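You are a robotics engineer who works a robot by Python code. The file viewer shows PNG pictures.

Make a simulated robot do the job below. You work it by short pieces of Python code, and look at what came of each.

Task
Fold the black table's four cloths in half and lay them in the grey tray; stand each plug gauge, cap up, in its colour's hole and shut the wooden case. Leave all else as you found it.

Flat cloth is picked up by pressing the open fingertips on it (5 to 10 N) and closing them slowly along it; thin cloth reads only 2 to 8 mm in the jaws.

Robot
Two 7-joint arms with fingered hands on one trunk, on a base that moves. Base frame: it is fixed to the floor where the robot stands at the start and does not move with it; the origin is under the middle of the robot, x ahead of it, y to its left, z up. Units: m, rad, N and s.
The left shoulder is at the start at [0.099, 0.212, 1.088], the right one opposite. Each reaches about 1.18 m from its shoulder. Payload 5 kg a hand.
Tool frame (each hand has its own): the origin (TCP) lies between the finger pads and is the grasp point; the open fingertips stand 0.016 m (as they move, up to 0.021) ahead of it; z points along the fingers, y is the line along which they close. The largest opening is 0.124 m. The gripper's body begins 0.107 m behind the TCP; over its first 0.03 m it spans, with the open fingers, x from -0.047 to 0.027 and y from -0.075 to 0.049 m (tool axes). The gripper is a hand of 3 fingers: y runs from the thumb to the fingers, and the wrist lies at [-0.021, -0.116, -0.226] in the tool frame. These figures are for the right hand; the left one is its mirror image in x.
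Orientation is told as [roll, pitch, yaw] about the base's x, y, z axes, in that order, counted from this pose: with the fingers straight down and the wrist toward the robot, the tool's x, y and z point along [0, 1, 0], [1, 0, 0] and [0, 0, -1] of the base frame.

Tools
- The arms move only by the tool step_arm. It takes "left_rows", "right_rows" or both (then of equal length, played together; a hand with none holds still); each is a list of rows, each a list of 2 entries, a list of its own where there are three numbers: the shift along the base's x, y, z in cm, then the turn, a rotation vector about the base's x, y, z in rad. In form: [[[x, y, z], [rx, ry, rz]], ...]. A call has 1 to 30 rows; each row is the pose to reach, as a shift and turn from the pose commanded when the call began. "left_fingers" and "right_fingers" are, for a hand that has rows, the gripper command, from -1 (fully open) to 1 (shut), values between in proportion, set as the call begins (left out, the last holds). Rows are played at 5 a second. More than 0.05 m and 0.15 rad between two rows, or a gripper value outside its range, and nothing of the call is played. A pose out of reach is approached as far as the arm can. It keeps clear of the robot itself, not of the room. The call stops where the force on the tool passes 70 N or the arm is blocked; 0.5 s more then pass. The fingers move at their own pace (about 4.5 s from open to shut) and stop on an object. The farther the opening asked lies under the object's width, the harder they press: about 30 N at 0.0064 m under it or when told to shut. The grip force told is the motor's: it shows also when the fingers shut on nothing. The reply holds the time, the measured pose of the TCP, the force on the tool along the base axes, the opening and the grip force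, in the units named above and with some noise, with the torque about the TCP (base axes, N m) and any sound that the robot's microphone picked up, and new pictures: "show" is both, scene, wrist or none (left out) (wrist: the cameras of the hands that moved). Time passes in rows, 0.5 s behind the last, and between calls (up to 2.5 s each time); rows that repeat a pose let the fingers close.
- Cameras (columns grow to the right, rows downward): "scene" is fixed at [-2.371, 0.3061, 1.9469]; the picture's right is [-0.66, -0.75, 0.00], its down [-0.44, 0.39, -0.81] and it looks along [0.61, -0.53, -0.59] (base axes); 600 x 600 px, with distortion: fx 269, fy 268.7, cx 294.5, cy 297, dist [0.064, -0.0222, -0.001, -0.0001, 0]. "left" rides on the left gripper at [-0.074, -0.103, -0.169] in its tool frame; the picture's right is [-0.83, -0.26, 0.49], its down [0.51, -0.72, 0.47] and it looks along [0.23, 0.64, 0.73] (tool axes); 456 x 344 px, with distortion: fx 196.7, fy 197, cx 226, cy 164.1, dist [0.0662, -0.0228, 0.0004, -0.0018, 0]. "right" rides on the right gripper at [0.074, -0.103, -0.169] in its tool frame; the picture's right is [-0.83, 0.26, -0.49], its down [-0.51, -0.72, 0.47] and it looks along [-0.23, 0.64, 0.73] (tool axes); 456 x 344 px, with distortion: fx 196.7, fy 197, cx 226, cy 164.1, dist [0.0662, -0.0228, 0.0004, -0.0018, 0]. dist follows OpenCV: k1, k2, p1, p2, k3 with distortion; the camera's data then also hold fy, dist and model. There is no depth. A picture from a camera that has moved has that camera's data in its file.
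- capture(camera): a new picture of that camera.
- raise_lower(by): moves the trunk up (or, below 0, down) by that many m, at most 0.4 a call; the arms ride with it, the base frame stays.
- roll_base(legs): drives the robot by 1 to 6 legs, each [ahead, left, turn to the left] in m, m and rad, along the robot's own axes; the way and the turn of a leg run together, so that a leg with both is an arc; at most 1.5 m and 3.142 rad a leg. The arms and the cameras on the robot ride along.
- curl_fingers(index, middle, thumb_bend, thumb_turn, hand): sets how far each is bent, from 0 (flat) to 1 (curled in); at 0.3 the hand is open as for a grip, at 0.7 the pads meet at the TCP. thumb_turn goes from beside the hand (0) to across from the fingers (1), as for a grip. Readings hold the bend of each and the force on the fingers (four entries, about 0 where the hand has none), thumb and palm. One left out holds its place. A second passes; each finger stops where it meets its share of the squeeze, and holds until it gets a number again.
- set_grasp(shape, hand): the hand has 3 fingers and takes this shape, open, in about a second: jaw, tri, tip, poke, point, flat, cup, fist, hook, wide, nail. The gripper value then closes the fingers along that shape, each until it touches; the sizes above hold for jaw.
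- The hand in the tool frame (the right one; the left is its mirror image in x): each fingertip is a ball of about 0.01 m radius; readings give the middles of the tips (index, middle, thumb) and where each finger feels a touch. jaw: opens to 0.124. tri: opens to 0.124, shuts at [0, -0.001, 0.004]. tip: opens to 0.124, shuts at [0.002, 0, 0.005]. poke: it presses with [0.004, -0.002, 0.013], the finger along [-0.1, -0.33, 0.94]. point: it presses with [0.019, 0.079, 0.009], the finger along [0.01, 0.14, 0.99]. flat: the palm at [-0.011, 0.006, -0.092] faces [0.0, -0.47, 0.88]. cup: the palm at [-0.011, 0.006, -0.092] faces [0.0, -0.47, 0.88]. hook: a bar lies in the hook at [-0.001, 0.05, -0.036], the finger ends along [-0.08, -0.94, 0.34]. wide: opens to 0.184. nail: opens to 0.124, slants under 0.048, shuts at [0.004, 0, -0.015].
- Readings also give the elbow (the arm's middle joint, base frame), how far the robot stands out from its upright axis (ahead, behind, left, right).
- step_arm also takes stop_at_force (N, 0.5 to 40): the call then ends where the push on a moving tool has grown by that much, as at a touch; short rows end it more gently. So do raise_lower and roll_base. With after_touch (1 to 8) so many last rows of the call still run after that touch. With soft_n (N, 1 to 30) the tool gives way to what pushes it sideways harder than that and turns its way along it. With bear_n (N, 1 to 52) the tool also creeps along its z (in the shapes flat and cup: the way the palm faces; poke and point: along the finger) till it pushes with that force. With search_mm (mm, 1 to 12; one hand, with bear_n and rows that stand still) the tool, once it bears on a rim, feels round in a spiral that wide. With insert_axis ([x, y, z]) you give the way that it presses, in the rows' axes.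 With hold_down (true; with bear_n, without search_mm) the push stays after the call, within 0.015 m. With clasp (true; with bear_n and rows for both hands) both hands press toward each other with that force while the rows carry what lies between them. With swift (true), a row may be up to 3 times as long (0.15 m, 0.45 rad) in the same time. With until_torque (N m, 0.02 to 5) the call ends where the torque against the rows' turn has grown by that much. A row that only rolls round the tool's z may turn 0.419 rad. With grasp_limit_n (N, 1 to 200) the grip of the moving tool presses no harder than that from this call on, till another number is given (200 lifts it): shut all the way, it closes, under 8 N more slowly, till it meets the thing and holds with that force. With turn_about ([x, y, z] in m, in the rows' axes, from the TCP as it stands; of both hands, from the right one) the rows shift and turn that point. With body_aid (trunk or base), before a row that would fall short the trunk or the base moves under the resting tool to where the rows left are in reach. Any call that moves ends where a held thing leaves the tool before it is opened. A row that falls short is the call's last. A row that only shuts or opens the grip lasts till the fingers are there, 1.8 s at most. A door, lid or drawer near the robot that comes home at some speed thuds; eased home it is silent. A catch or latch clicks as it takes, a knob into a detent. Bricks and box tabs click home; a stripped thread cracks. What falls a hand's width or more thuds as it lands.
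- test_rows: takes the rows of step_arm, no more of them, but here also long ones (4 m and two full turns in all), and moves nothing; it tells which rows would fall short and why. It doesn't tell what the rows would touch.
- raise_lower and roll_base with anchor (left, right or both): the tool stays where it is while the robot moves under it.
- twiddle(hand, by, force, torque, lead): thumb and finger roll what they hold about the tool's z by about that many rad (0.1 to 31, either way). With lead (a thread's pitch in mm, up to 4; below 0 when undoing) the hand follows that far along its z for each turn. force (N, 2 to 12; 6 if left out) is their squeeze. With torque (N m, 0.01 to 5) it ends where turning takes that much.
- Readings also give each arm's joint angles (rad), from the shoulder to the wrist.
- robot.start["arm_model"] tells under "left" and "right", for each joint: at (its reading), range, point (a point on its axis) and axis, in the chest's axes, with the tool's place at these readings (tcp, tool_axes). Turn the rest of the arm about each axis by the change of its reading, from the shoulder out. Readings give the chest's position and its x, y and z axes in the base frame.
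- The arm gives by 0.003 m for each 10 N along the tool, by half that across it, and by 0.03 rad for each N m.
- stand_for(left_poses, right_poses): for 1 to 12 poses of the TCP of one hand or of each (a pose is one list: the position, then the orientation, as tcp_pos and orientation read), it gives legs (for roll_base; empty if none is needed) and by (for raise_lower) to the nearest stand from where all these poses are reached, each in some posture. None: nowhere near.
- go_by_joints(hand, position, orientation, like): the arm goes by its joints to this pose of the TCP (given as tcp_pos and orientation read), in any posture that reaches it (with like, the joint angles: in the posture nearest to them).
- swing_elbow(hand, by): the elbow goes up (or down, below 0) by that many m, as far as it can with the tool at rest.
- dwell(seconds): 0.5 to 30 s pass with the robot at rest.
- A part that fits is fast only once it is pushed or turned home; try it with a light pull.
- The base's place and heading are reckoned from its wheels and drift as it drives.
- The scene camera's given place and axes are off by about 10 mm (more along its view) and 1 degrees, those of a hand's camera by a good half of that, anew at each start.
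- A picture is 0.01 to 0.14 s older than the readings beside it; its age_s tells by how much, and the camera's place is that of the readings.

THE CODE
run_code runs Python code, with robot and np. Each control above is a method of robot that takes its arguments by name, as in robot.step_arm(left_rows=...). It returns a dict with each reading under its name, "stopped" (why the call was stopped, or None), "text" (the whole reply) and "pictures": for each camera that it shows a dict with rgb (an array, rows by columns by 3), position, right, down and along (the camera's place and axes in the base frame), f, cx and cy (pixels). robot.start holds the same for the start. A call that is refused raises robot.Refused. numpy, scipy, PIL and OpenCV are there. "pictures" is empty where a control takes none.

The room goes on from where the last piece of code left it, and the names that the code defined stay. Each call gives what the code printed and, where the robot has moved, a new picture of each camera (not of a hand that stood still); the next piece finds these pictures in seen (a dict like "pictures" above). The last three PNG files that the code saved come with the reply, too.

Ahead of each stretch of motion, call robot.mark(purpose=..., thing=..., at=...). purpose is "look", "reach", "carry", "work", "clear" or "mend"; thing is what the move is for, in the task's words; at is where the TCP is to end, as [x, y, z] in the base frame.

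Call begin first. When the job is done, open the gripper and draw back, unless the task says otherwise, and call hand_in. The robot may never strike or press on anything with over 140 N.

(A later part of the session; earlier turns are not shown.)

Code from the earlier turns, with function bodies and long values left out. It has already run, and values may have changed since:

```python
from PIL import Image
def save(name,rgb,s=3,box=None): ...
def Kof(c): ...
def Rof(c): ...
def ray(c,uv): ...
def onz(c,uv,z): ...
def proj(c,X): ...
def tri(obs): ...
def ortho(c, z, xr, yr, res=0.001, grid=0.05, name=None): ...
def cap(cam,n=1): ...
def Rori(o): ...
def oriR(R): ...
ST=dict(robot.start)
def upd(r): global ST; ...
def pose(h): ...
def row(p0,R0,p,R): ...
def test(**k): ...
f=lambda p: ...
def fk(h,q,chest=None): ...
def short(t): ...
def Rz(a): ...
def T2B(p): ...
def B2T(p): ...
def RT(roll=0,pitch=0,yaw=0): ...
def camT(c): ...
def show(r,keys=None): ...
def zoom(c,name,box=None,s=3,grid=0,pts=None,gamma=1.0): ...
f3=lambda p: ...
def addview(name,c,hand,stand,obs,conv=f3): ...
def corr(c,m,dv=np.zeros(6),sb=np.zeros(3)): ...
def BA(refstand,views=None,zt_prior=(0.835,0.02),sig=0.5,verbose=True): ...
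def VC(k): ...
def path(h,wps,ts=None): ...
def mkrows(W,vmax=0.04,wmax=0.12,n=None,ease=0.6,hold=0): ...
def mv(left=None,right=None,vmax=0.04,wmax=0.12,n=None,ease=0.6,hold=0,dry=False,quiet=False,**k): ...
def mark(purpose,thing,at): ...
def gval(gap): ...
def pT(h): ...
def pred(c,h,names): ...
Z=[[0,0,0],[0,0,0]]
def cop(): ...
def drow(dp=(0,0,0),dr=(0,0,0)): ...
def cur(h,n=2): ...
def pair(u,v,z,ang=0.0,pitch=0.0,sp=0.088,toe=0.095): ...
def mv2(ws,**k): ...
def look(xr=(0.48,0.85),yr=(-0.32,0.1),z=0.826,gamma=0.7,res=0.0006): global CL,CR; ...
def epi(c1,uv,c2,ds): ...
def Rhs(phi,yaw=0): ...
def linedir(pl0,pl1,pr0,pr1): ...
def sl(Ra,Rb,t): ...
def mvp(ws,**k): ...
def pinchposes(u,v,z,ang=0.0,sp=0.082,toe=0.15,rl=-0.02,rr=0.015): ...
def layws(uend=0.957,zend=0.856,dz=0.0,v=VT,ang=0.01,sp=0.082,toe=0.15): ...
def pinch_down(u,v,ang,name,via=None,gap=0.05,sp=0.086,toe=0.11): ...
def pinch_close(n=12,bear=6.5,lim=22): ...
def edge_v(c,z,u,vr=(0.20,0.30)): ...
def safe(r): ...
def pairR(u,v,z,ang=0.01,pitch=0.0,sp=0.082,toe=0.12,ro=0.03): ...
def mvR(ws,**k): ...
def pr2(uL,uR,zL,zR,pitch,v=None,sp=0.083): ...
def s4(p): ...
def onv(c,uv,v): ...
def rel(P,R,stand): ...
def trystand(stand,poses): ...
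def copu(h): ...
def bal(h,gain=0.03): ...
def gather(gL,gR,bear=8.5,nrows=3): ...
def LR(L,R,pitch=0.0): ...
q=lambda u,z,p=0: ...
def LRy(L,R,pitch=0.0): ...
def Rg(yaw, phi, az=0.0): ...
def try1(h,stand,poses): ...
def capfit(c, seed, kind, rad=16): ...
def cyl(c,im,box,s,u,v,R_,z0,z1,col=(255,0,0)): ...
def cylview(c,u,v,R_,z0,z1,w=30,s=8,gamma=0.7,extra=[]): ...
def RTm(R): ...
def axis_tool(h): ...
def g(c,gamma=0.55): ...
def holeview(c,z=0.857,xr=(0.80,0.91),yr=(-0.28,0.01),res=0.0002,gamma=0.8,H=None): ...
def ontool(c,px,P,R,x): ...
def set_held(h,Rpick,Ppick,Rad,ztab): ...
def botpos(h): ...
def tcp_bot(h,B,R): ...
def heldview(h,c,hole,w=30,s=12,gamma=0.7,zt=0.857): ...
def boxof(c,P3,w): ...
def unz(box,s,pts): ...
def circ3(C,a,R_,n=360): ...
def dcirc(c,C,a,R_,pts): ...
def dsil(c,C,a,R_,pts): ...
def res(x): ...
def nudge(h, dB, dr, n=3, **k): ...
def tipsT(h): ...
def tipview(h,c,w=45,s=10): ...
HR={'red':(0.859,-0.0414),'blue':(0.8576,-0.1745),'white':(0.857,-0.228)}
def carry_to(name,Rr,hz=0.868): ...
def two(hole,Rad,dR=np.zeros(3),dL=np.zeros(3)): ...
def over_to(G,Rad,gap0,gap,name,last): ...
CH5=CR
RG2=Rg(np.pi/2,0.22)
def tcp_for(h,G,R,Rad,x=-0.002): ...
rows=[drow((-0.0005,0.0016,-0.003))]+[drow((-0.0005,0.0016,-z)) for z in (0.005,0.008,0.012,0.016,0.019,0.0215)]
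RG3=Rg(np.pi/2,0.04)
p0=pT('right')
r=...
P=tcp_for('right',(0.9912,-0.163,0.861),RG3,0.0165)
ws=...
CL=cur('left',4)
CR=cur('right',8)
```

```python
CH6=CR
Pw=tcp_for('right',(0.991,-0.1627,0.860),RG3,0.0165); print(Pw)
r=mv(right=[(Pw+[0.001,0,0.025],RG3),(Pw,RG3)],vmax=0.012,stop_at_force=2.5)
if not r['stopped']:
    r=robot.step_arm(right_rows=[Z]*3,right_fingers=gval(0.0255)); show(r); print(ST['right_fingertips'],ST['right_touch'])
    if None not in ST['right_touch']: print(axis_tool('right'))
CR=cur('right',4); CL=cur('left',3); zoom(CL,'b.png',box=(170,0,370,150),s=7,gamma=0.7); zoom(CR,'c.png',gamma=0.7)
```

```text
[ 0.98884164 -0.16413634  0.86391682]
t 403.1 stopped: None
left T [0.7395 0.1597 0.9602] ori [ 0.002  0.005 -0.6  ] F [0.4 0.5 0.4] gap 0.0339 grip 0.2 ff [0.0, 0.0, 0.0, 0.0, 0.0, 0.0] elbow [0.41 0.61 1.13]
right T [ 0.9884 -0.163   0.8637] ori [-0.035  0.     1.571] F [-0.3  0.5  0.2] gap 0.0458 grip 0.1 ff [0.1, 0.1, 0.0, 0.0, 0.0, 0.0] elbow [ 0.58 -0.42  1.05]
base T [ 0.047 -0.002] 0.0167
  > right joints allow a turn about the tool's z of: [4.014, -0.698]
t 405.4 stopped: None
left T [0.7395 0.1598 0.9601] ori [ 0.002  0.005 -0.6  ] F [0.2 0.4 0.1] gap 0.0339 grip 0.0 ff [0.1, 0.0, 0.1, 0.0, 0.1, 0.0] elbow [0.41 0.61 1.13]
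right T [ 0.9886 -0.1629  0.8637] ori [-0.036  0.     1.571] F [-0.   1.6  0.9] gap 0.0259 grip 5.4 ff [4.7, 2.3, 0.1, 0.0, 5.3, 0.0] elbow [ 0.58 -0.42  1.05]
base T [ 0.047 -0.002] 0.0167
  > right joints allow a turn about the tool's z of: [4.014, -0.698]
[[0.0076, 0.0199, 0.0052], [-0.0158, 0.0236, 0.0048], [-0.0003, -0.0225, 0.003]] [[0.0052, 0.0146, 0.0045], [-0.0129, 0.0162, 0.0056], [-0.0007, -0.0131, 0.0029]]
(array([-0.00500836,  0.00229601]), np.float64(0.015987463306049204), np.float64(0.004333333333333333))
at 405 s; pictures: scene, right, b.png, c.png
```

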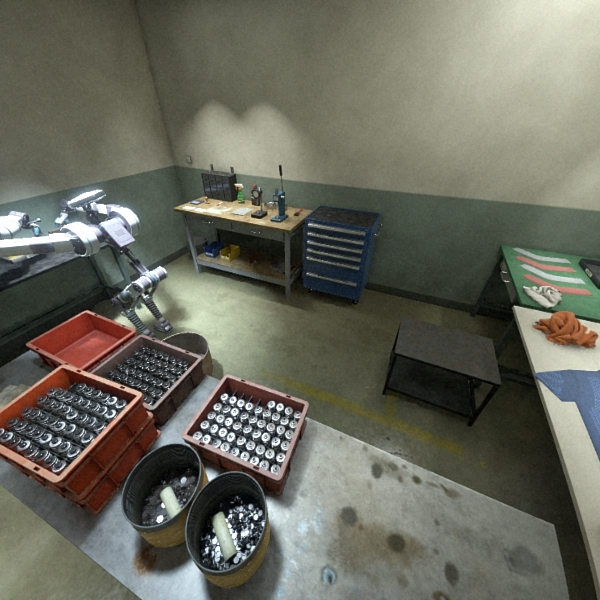

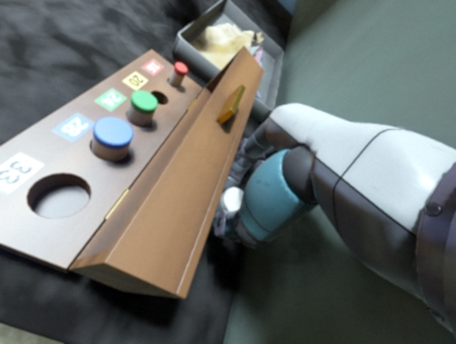

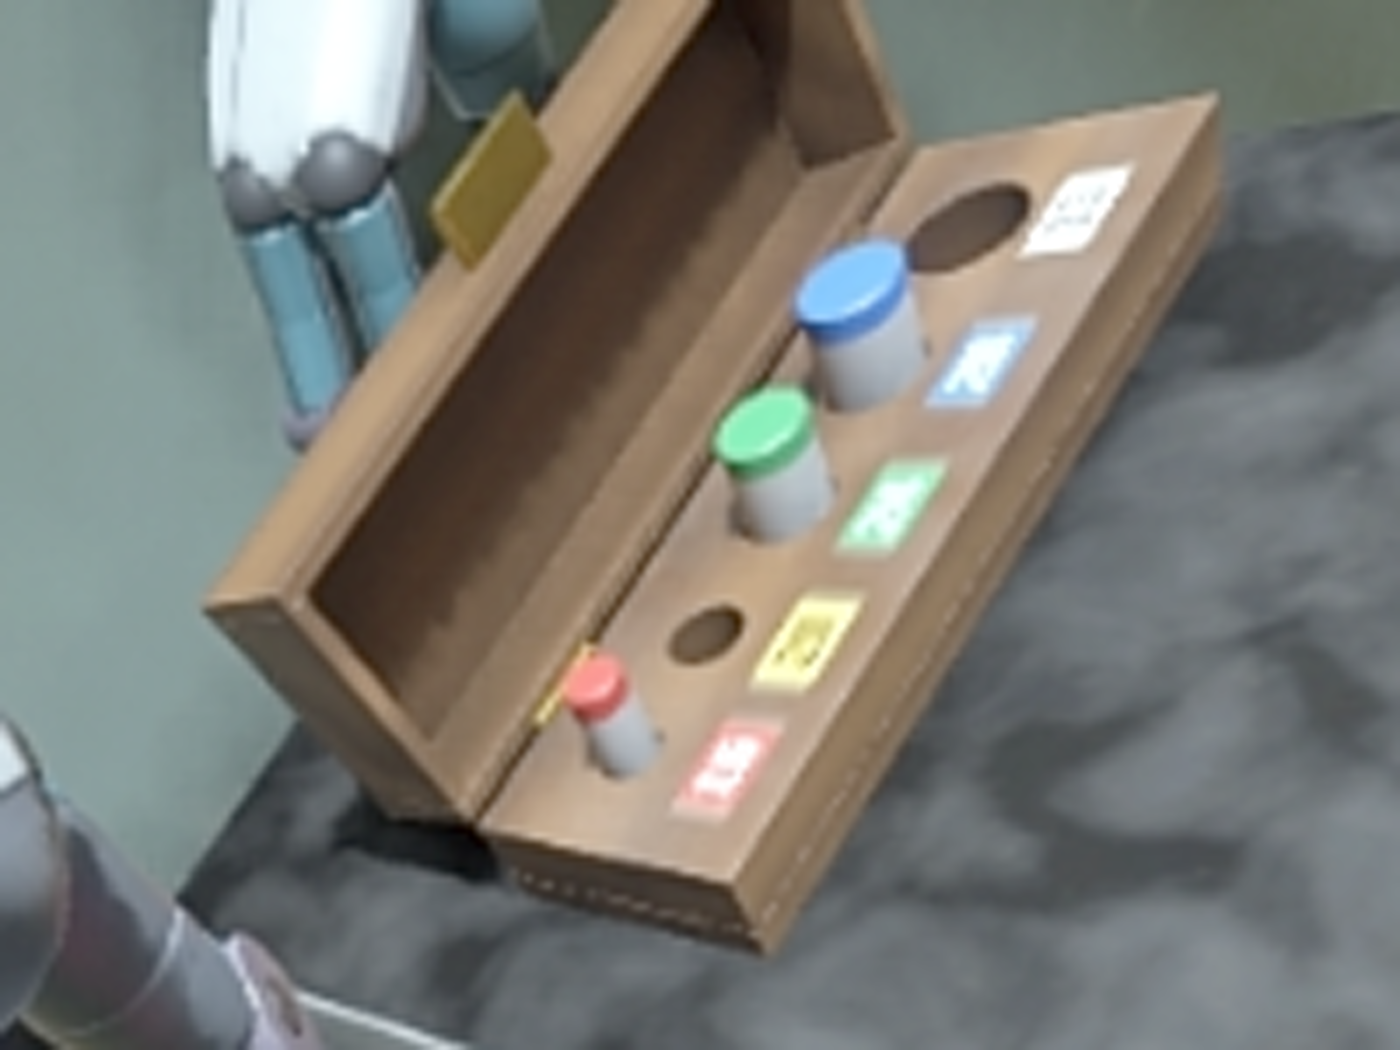

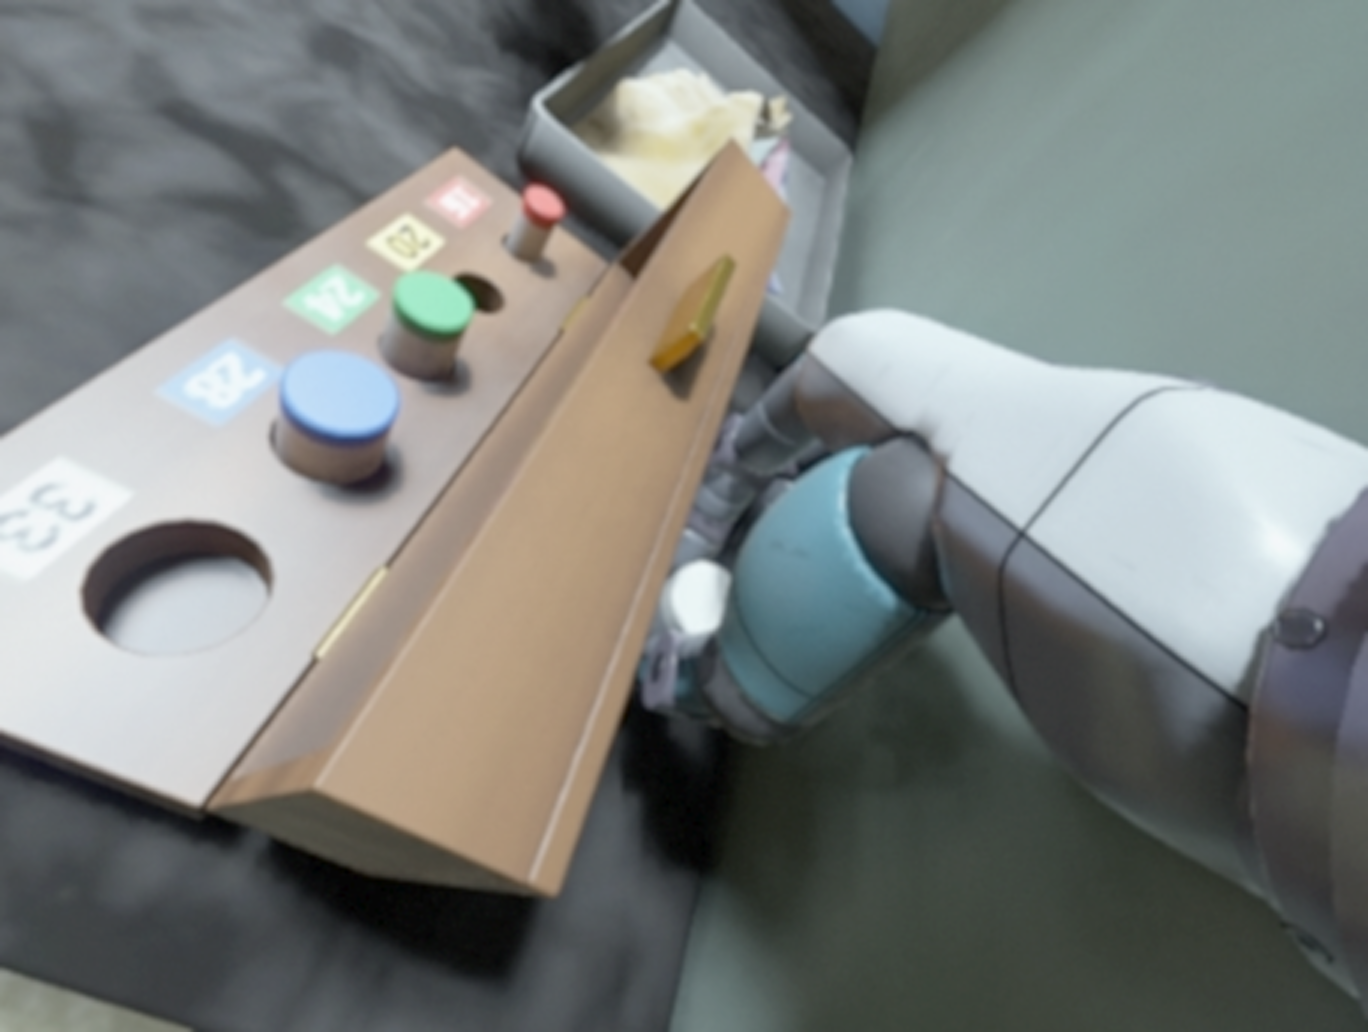

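```python
r=robot.step_arm(right_rows=[Z]*2,right_fingers=gval(0.0215)); show(r); print(ST['right_fingertips'],ST['right_touch'],axis_tool('right'))
set_held('right',pose('right')[1],pT('right'),0.0165,0.824)
if abs(axis_tool('right')[0][0]+0.004)<0.0045 and ST['right_finger forces'][4]>7:
    mark('carry','white plug gauge',(0.857,-0.228,0.886))
    r=robot.step_arm(right_rows=[drow((0.0005,0,0.003)),drow((0.001,0,0.009)),drow((0.0015,0,0.016))]); show(r); print(ST['right_fingertips'],ST['right_touch'],axis_tool('right'))
```

```text
t 405.9 stopped: None
left T [0.7395 0.1598 0.9601] ori [ 0.002  0.005 -0.6  ] F [ 0.2  0.4 -0.1] gap 0.0339 grip 0.1 ff [0.0, 0.0, 0.1, 0.0, 0.0, 0.1] elbow [0.41 0.61 1.13]
right T [ 0.9885 -0.1631  0.8637] ori [-0.036  0.     1.571] F [-0.3  1.6  0.6] gap 0.0258 grip 11.6 ff [6.8, 3.9, 0.0, 0.1, 9.8, 0.1] elbow [ 0.58 -0.42  1.05]
base T [ 0.047 -0.002] 0.0167
  > right joints allow a turn about the tool's z of: [4.014, -0.698]
[[0.0095, 0.0201, 0.0056], [-0.0157, 0.0228, 0.005], [-0.0003, -0.0225, 0.003]] [[0.0049, 0.0139, 0.0047], [-0.013, 0.0166, 0.0053], [-0.0029, -0.0142, 0.0023]] (array([-0.00607661,  0.00181433]), np.float64(0.01632634332056558), np.float64(0.0041))
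{'c': array([-0.00607661,  0.00181433,  0.0041    ]), 'up': array([-0.03599222,  0.        , -0.99935207]), 'bot': array([-0.00478732,  0.00181433,  0.03989816]), 'R': 0.0165} 0.01632634332056558
t 407.0 stopped: None
left T [0.7398 0.1596 0.96  ] ori [ 0.002  0.007 -0.6  ] F [0.4 0.1 0.1] gap 0.0339 grip 0.0 ff [0.0, 0.1, 0.1, 0.0, 0.1, 0.0] elbow [0.41 0.61 1.13]
right T [ 0.9902 -0.1635  0.8793] ori [-0.035  0.     1.571] F [ 0.  0. -3.] gap 0.0234 grip 12.9 ff [9.5, 6.1, 0.0, 0.1, 13.1, 0.0] elbow [ 0.58 -0.41  1.06]
base T [ 0.047 -0.002] 0.0167
  > right joints allow a turn about the tool's z of: [4.014, -0.698]
[[0.0072, 0.0203, 0.0054], [-0.0157, 0.0228, 0.005], [-0.0001, -0.0221, 0.0032]] [[0.0037, 0.0144, 0.0047], [-0.0133, 0.0161, 0.0046], [-0.0009, -0.0138, 0.0024]] (array([-0.00617149,  0.00153507]), np.float64(0.01621582253886864), np.float64(0.0038999999999999994))
at 407 s; pictures: scene, right
```

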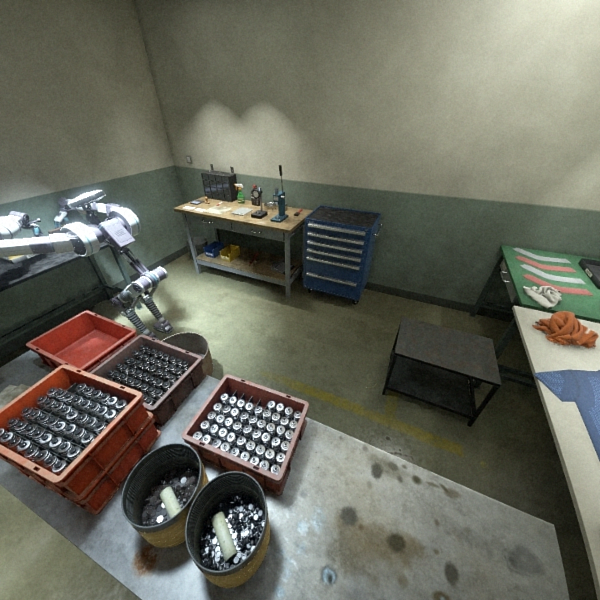

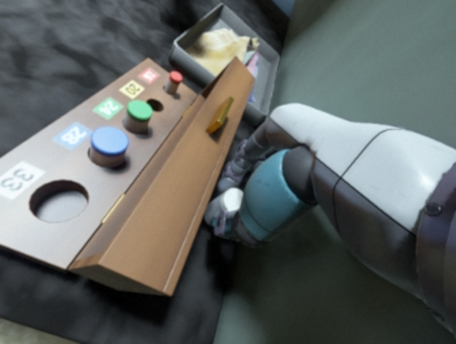

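```python
HR['white']=(0.8596,-0.2262)
carry_to('white',RG3)
CL=cur('left',6); CR=cur('right',8); B=botpos('right'); print(B,axis_tool('right'))
bx=two(HR['white'],0.0165); Image.fromarray(np.vstack([holeview(CR),holeview(CL)])).save('b.png')
```

```text
t 410.2 stopped: None
left T [0.7396 0.1598 0.9602] ori [ 0.001  0.005 -0.6  ] F [-0.   0.2  0.3] gap 0.0339 grip 0.1 ff [0.0, 0.0, 0.0, 0.0, 0.1, 0.0] elbow [0.41 0.61 1.13]
right T [ 0.8534 -0.229   0.9083] ori [-0.045 -0.004  1.571] F [-0.1  0.4 -2.8] gap 0.0243 grip 13.5 ff [8.8, 5.6, 0.0, 0.1, 11.2, 0.0] elbow [ 0.48 -0.56  1.06]
base T [ 0.047 -0.002] 0.0167
  > right joints allow a turn about the tool's z of: [4.014, -2.094]
[ 0.85994943 -0.22703465  0.86866516] (array([-0.00505865,  0.0004398 ]), np.float64(0.016840746227872582), np.float64(0.004166666666666667))
at 410 s; pictures: scene, right, a.png, b.png
```

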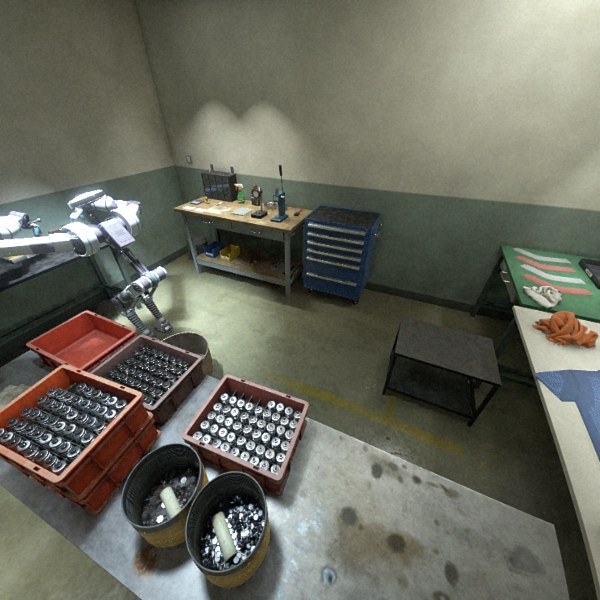

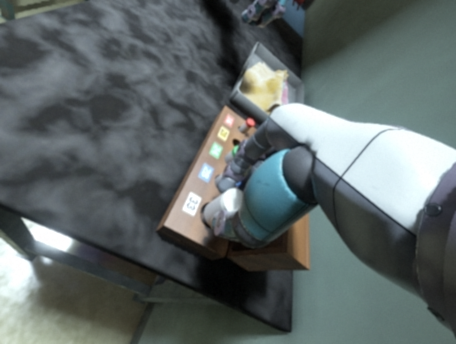

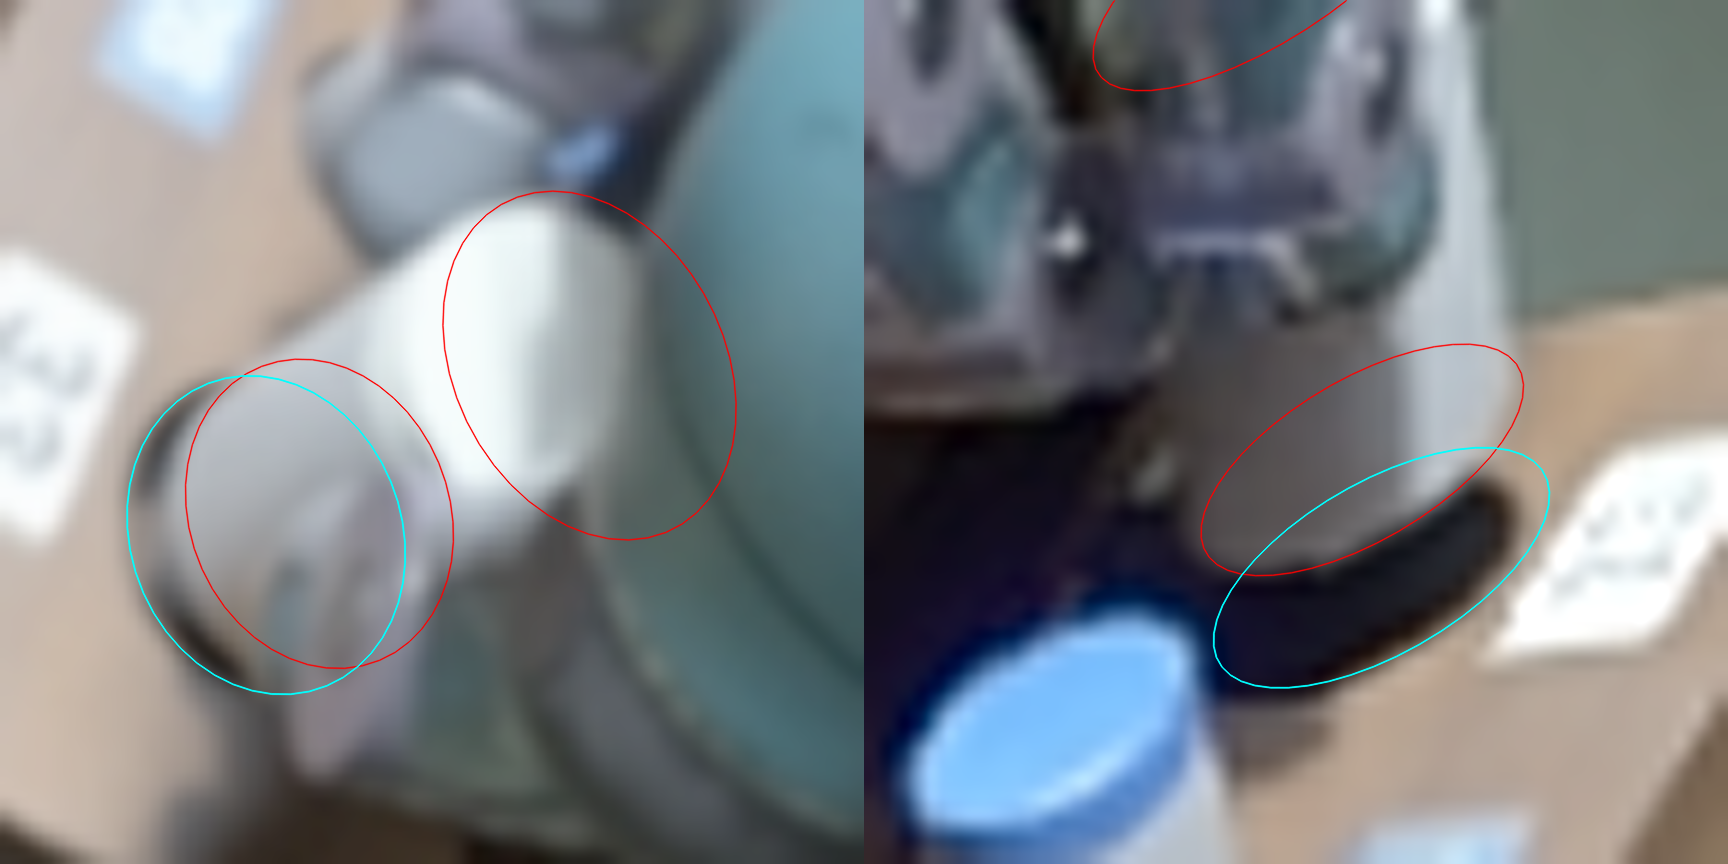

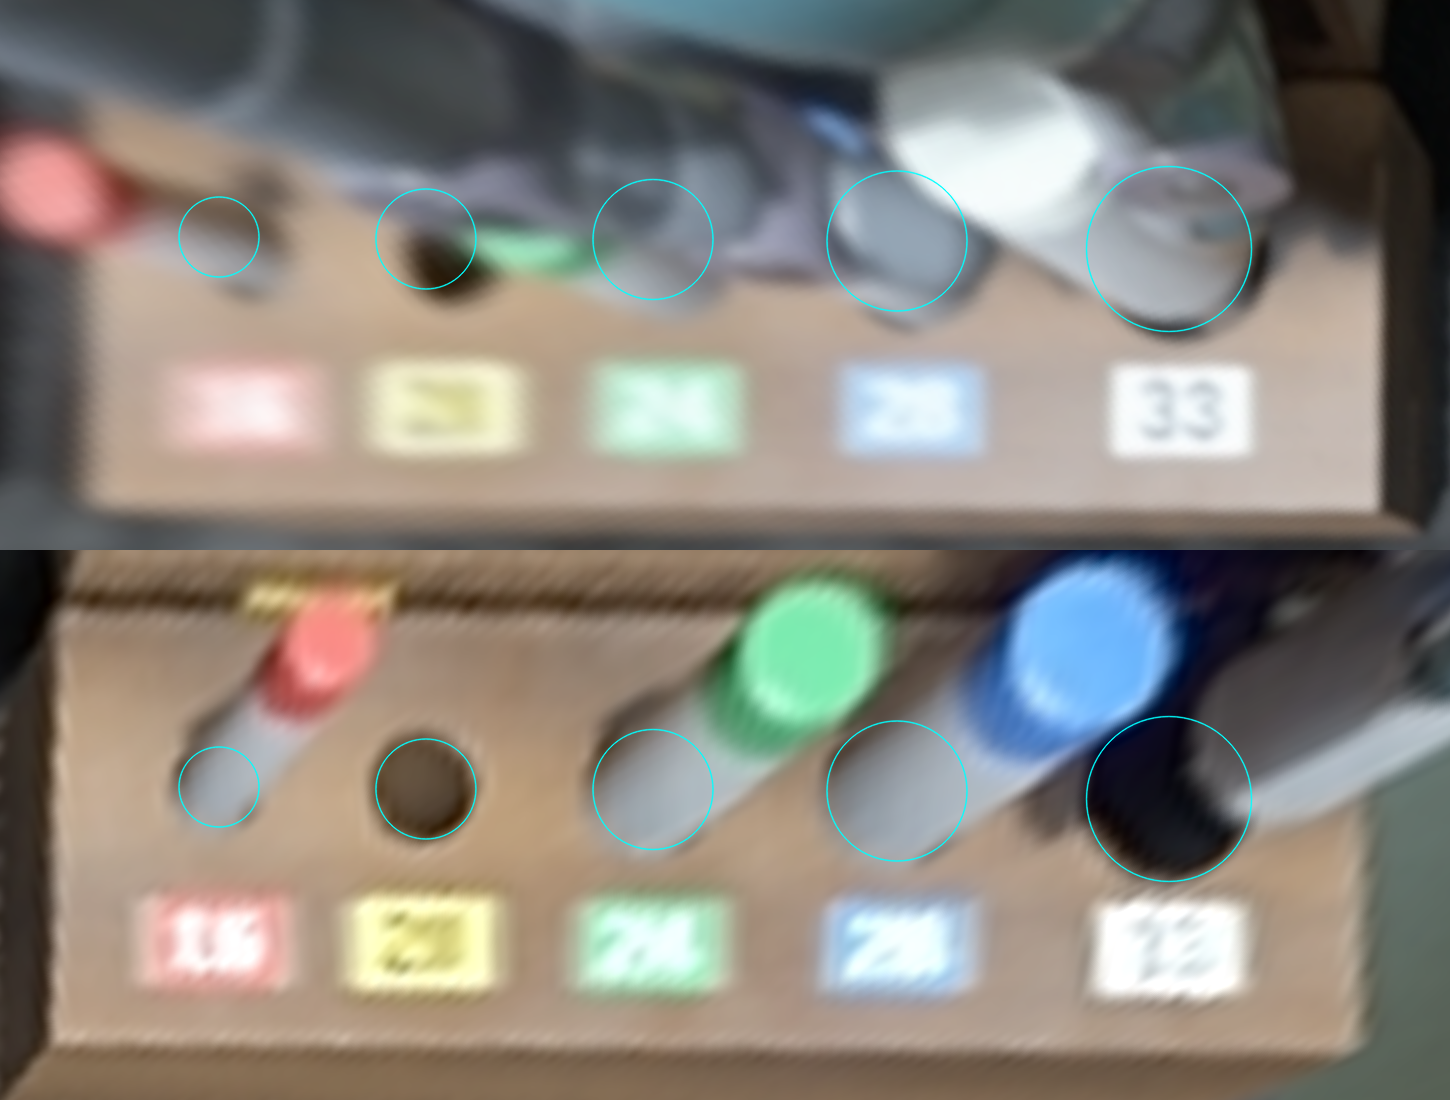

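```python
def jac(c,P,s):
    P=np.array(P,float); return np.stack([(proj(c,(P+e*1e-3)[None])[0]-proj(c,P[None])[0])*s for e in np.eye(3)],1)
H0=(0.8596,-0.2262,0.857)
J=np.vstack([jac(CR,H0,12)/12,jac(CL,H0,18)/18]); d=np.r_[np.array([297-271,528-533])/12,np.array([1350-1348,465-585])/18]
x=np.linalg.lstsq(J,d,rcond=None)[0]; print('foot - hole (mm)',x,J@x-d)
```

```text
foot - hole (mm) [-1.27893564 -3.39413443 10.87111506] [0.21694698 0.02079103 0.31107867 0.09745791]
at 410 s; pictures: none, as the robot has not moved
```

```python
r=nudge('right',(0.0012,0.0031,-0.008),(0,0,0),stop_at_force=3)
CL=cur('left',6); CR=cur('right',8); B=botpos('right'); print(B)
i1=cylview(CR,B[0]-0.0007,B[1]-0.0018,0.0165,B[2]-0.001,B[2]+0.049,w=24,s=18,extra=[(0.860,-0.226,0.0175,0.857,0.857)]); i2=cylview(CL,B[0]+0.0,B[1]+0.001,0.0165,B[2]-0.001,B[2]+0.049,w=24,s=18,gamma=0.5,extra=[(0.8608,-0.2225,0.0175,0.857,0.857)])
Image.fromarray(np.hstack([i1,i2])).save('a.png')
```

```text
t 411.2 stopped: None
left T [0.7398 0.1596 0.96  ] ori [ 0.002  0.007 -0.6  ] F [0.1 0.  0.2] gap 0.0339 grip 0.1 ff [0.1, 0.0, 0.0, 0.0, 0.1, 0.1] elbow [0.41 0.61 1.13]
right T [ 0.8546 -0.2264  0.8996] ori [-0.045 -0.004  1.569] F [ 0.1  0.5 -3. ] gap 0.0243 grip 13.4 ff [8.8, 5.6, 0.0, 0.0, 11.3, 0.0] elbow [ 0.48 -0.56  1.05]
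base T [ 0.047 -0.002] 0.0167
  > right joints allow a turn about the tool's z of: [3.665, -2.094]
[ 0.86117895 -0.22441952  0.85996516]
at 411 s; pictures: scene, right, a.png
```

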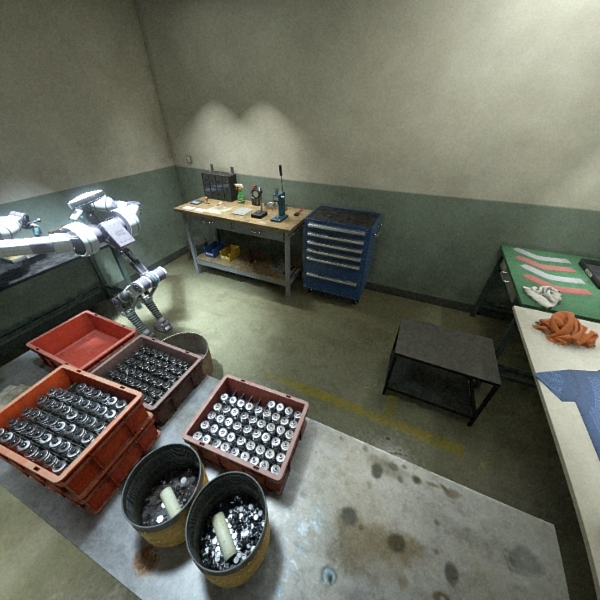

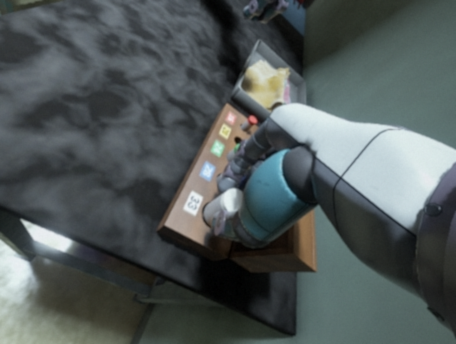

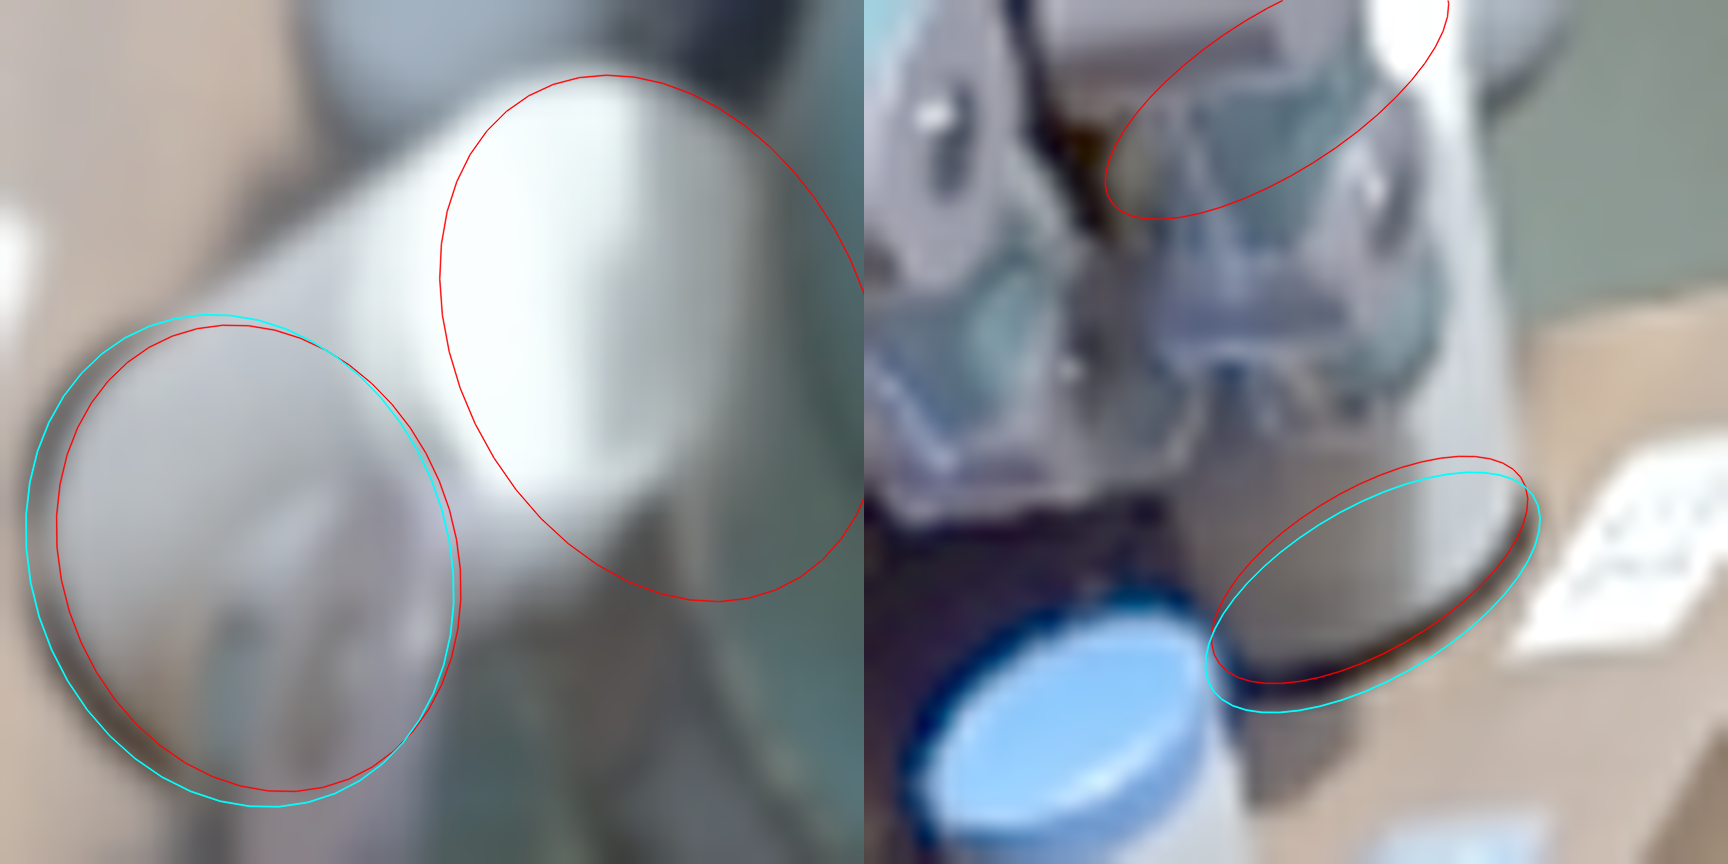

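```python
rows=[drow((-0.0002,0.0002,-z)) for z in (0.002,0.005,0.009,0.0125,0.0148)]
r=robot.step_arm(right_rows=rows,stop_at_force=3.5); show(r); print(botpos('right'),ST['right_moment'],ST['right_touch'])
CL=cur('left',4); CR=cur('right',6); bx=two((0.860,-0.226),0.0165,dR=np.array([-0.0007,-0.0018,-0.001]),dL=np.array([0.0,0.001,-0.001]))
```

```text
t 412.8 stopped: None
left T [0.7398 0.1597 0.96  ] ori [ 0.002  0.007 -0.6  ] F [0.  0.3 0.4] gap 0.0339 grip 0.0 ff [0.1, 0.0, 0.0, 0.0, 0.1, 0.1] elbow [0.41 0.61 1.13]
right T [ 0.8541 -0.2263  0.8854] ori [-0.045 -0.002  1.571] F [-0.2  0.5 -2.8] gap 0.0243 grip 13.1 ff [8.8, 5.5, 0.0, 0.0, 11.3, 0.0] elbow [ 0.48 -0.56  1.05]
base T [ 0.047 -0.002] 0.0167
  > right joints allow a turn about the tool's z of: [3.665, -2.094]
[ 0.86063734 -0.22445559  0.8457613 ] [-0.08, -0.05, 0.0] [[0.0036, 0.014, 0.0051], [-0.0125, 0.016, 0.0046], [-0.0006, -0.0161, 0.0024]]
at 413 s; pictures: scene, right, a.png
```

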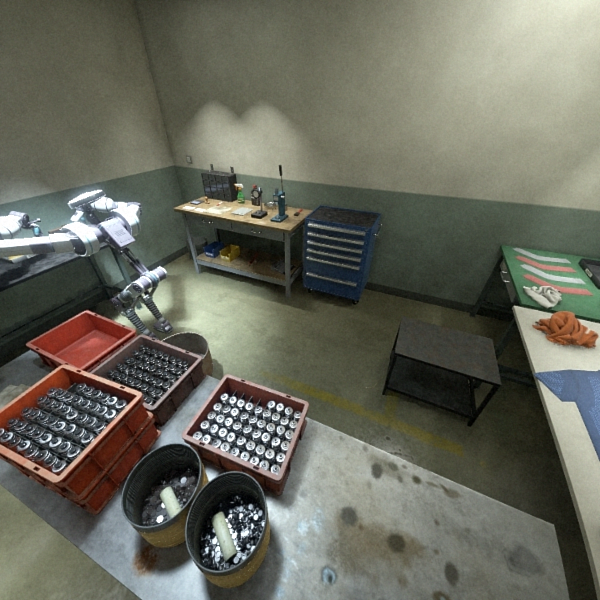

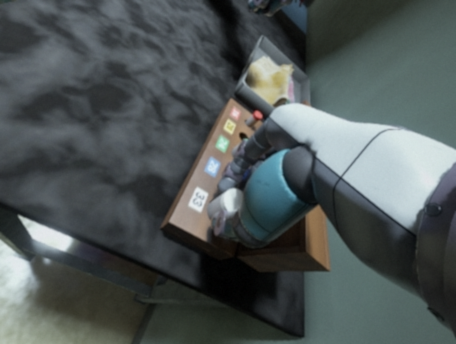

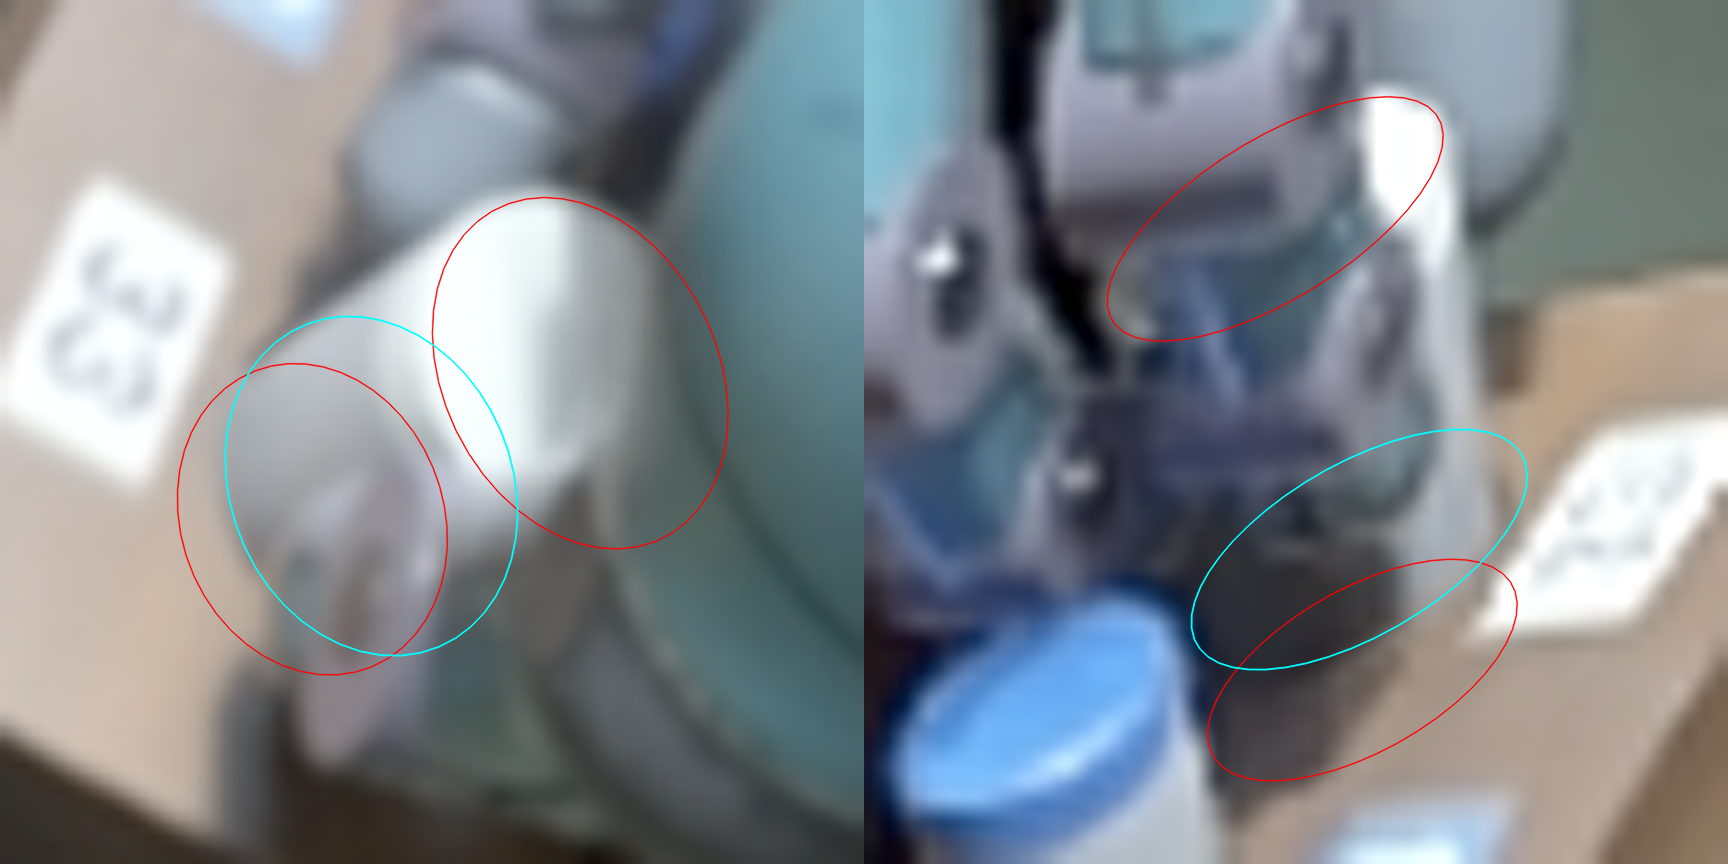

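```python
p0=pT('right'); mark('clear','white plug gauge',(0.86,-0.2,1.0))
r=robot.step_arm(right_rows=[Z,Z,Z,drow((0,0,0.006)),drow((-0.001,0,0.02)),drow((-0.002,0.001,0.045)),drow((0.0,0.008,0.075)),drow((0.004,0.016,0.1)),drow((0.008,0.022,0.115))],right_fingers=gval(0.036)); show(r)
CL=cur('left',6); CR=cur('right',8); zoom(CL,'b.png',box=(170,0,370,150),s=7,gamma=0.7); zoom(CR,'c.png',gamma=0.7)
S=cap('scene',20); zoom(S,'a.png',box=(160,140,400,320),s=6,gamma=0.8)
```

```text
t 415.9 stopped: None
left T [0.7396 0.1597 0.9602] ori [ 0.002  0.007 -0.6  ] F [0.4 0.1 0.5] gap 0.0339 grip 0.0 ff [0.0, 0.0, 0.0, 0.0, 0.0, 0.1] elbow [0.41 0.61 1.13]
right T [ 0.8617 -0.2038  0.9999] ori [-0.045 -0.002  1.569] F [-0.   0.4 -0.5] gap 0.0365 grip 0.0 ff [0.1, 0.0, 0.1, 0.0, 0.1, 0.0] elbow [ 0.51 -0.53  1.1 ]
base T [ 0.047 -0.002] 0.0167
  > right joints allow a turn about the tool's z of: [4.014, -1.92]
at 416 s; pictures: scene, right, b.png, c.png, a.png
```

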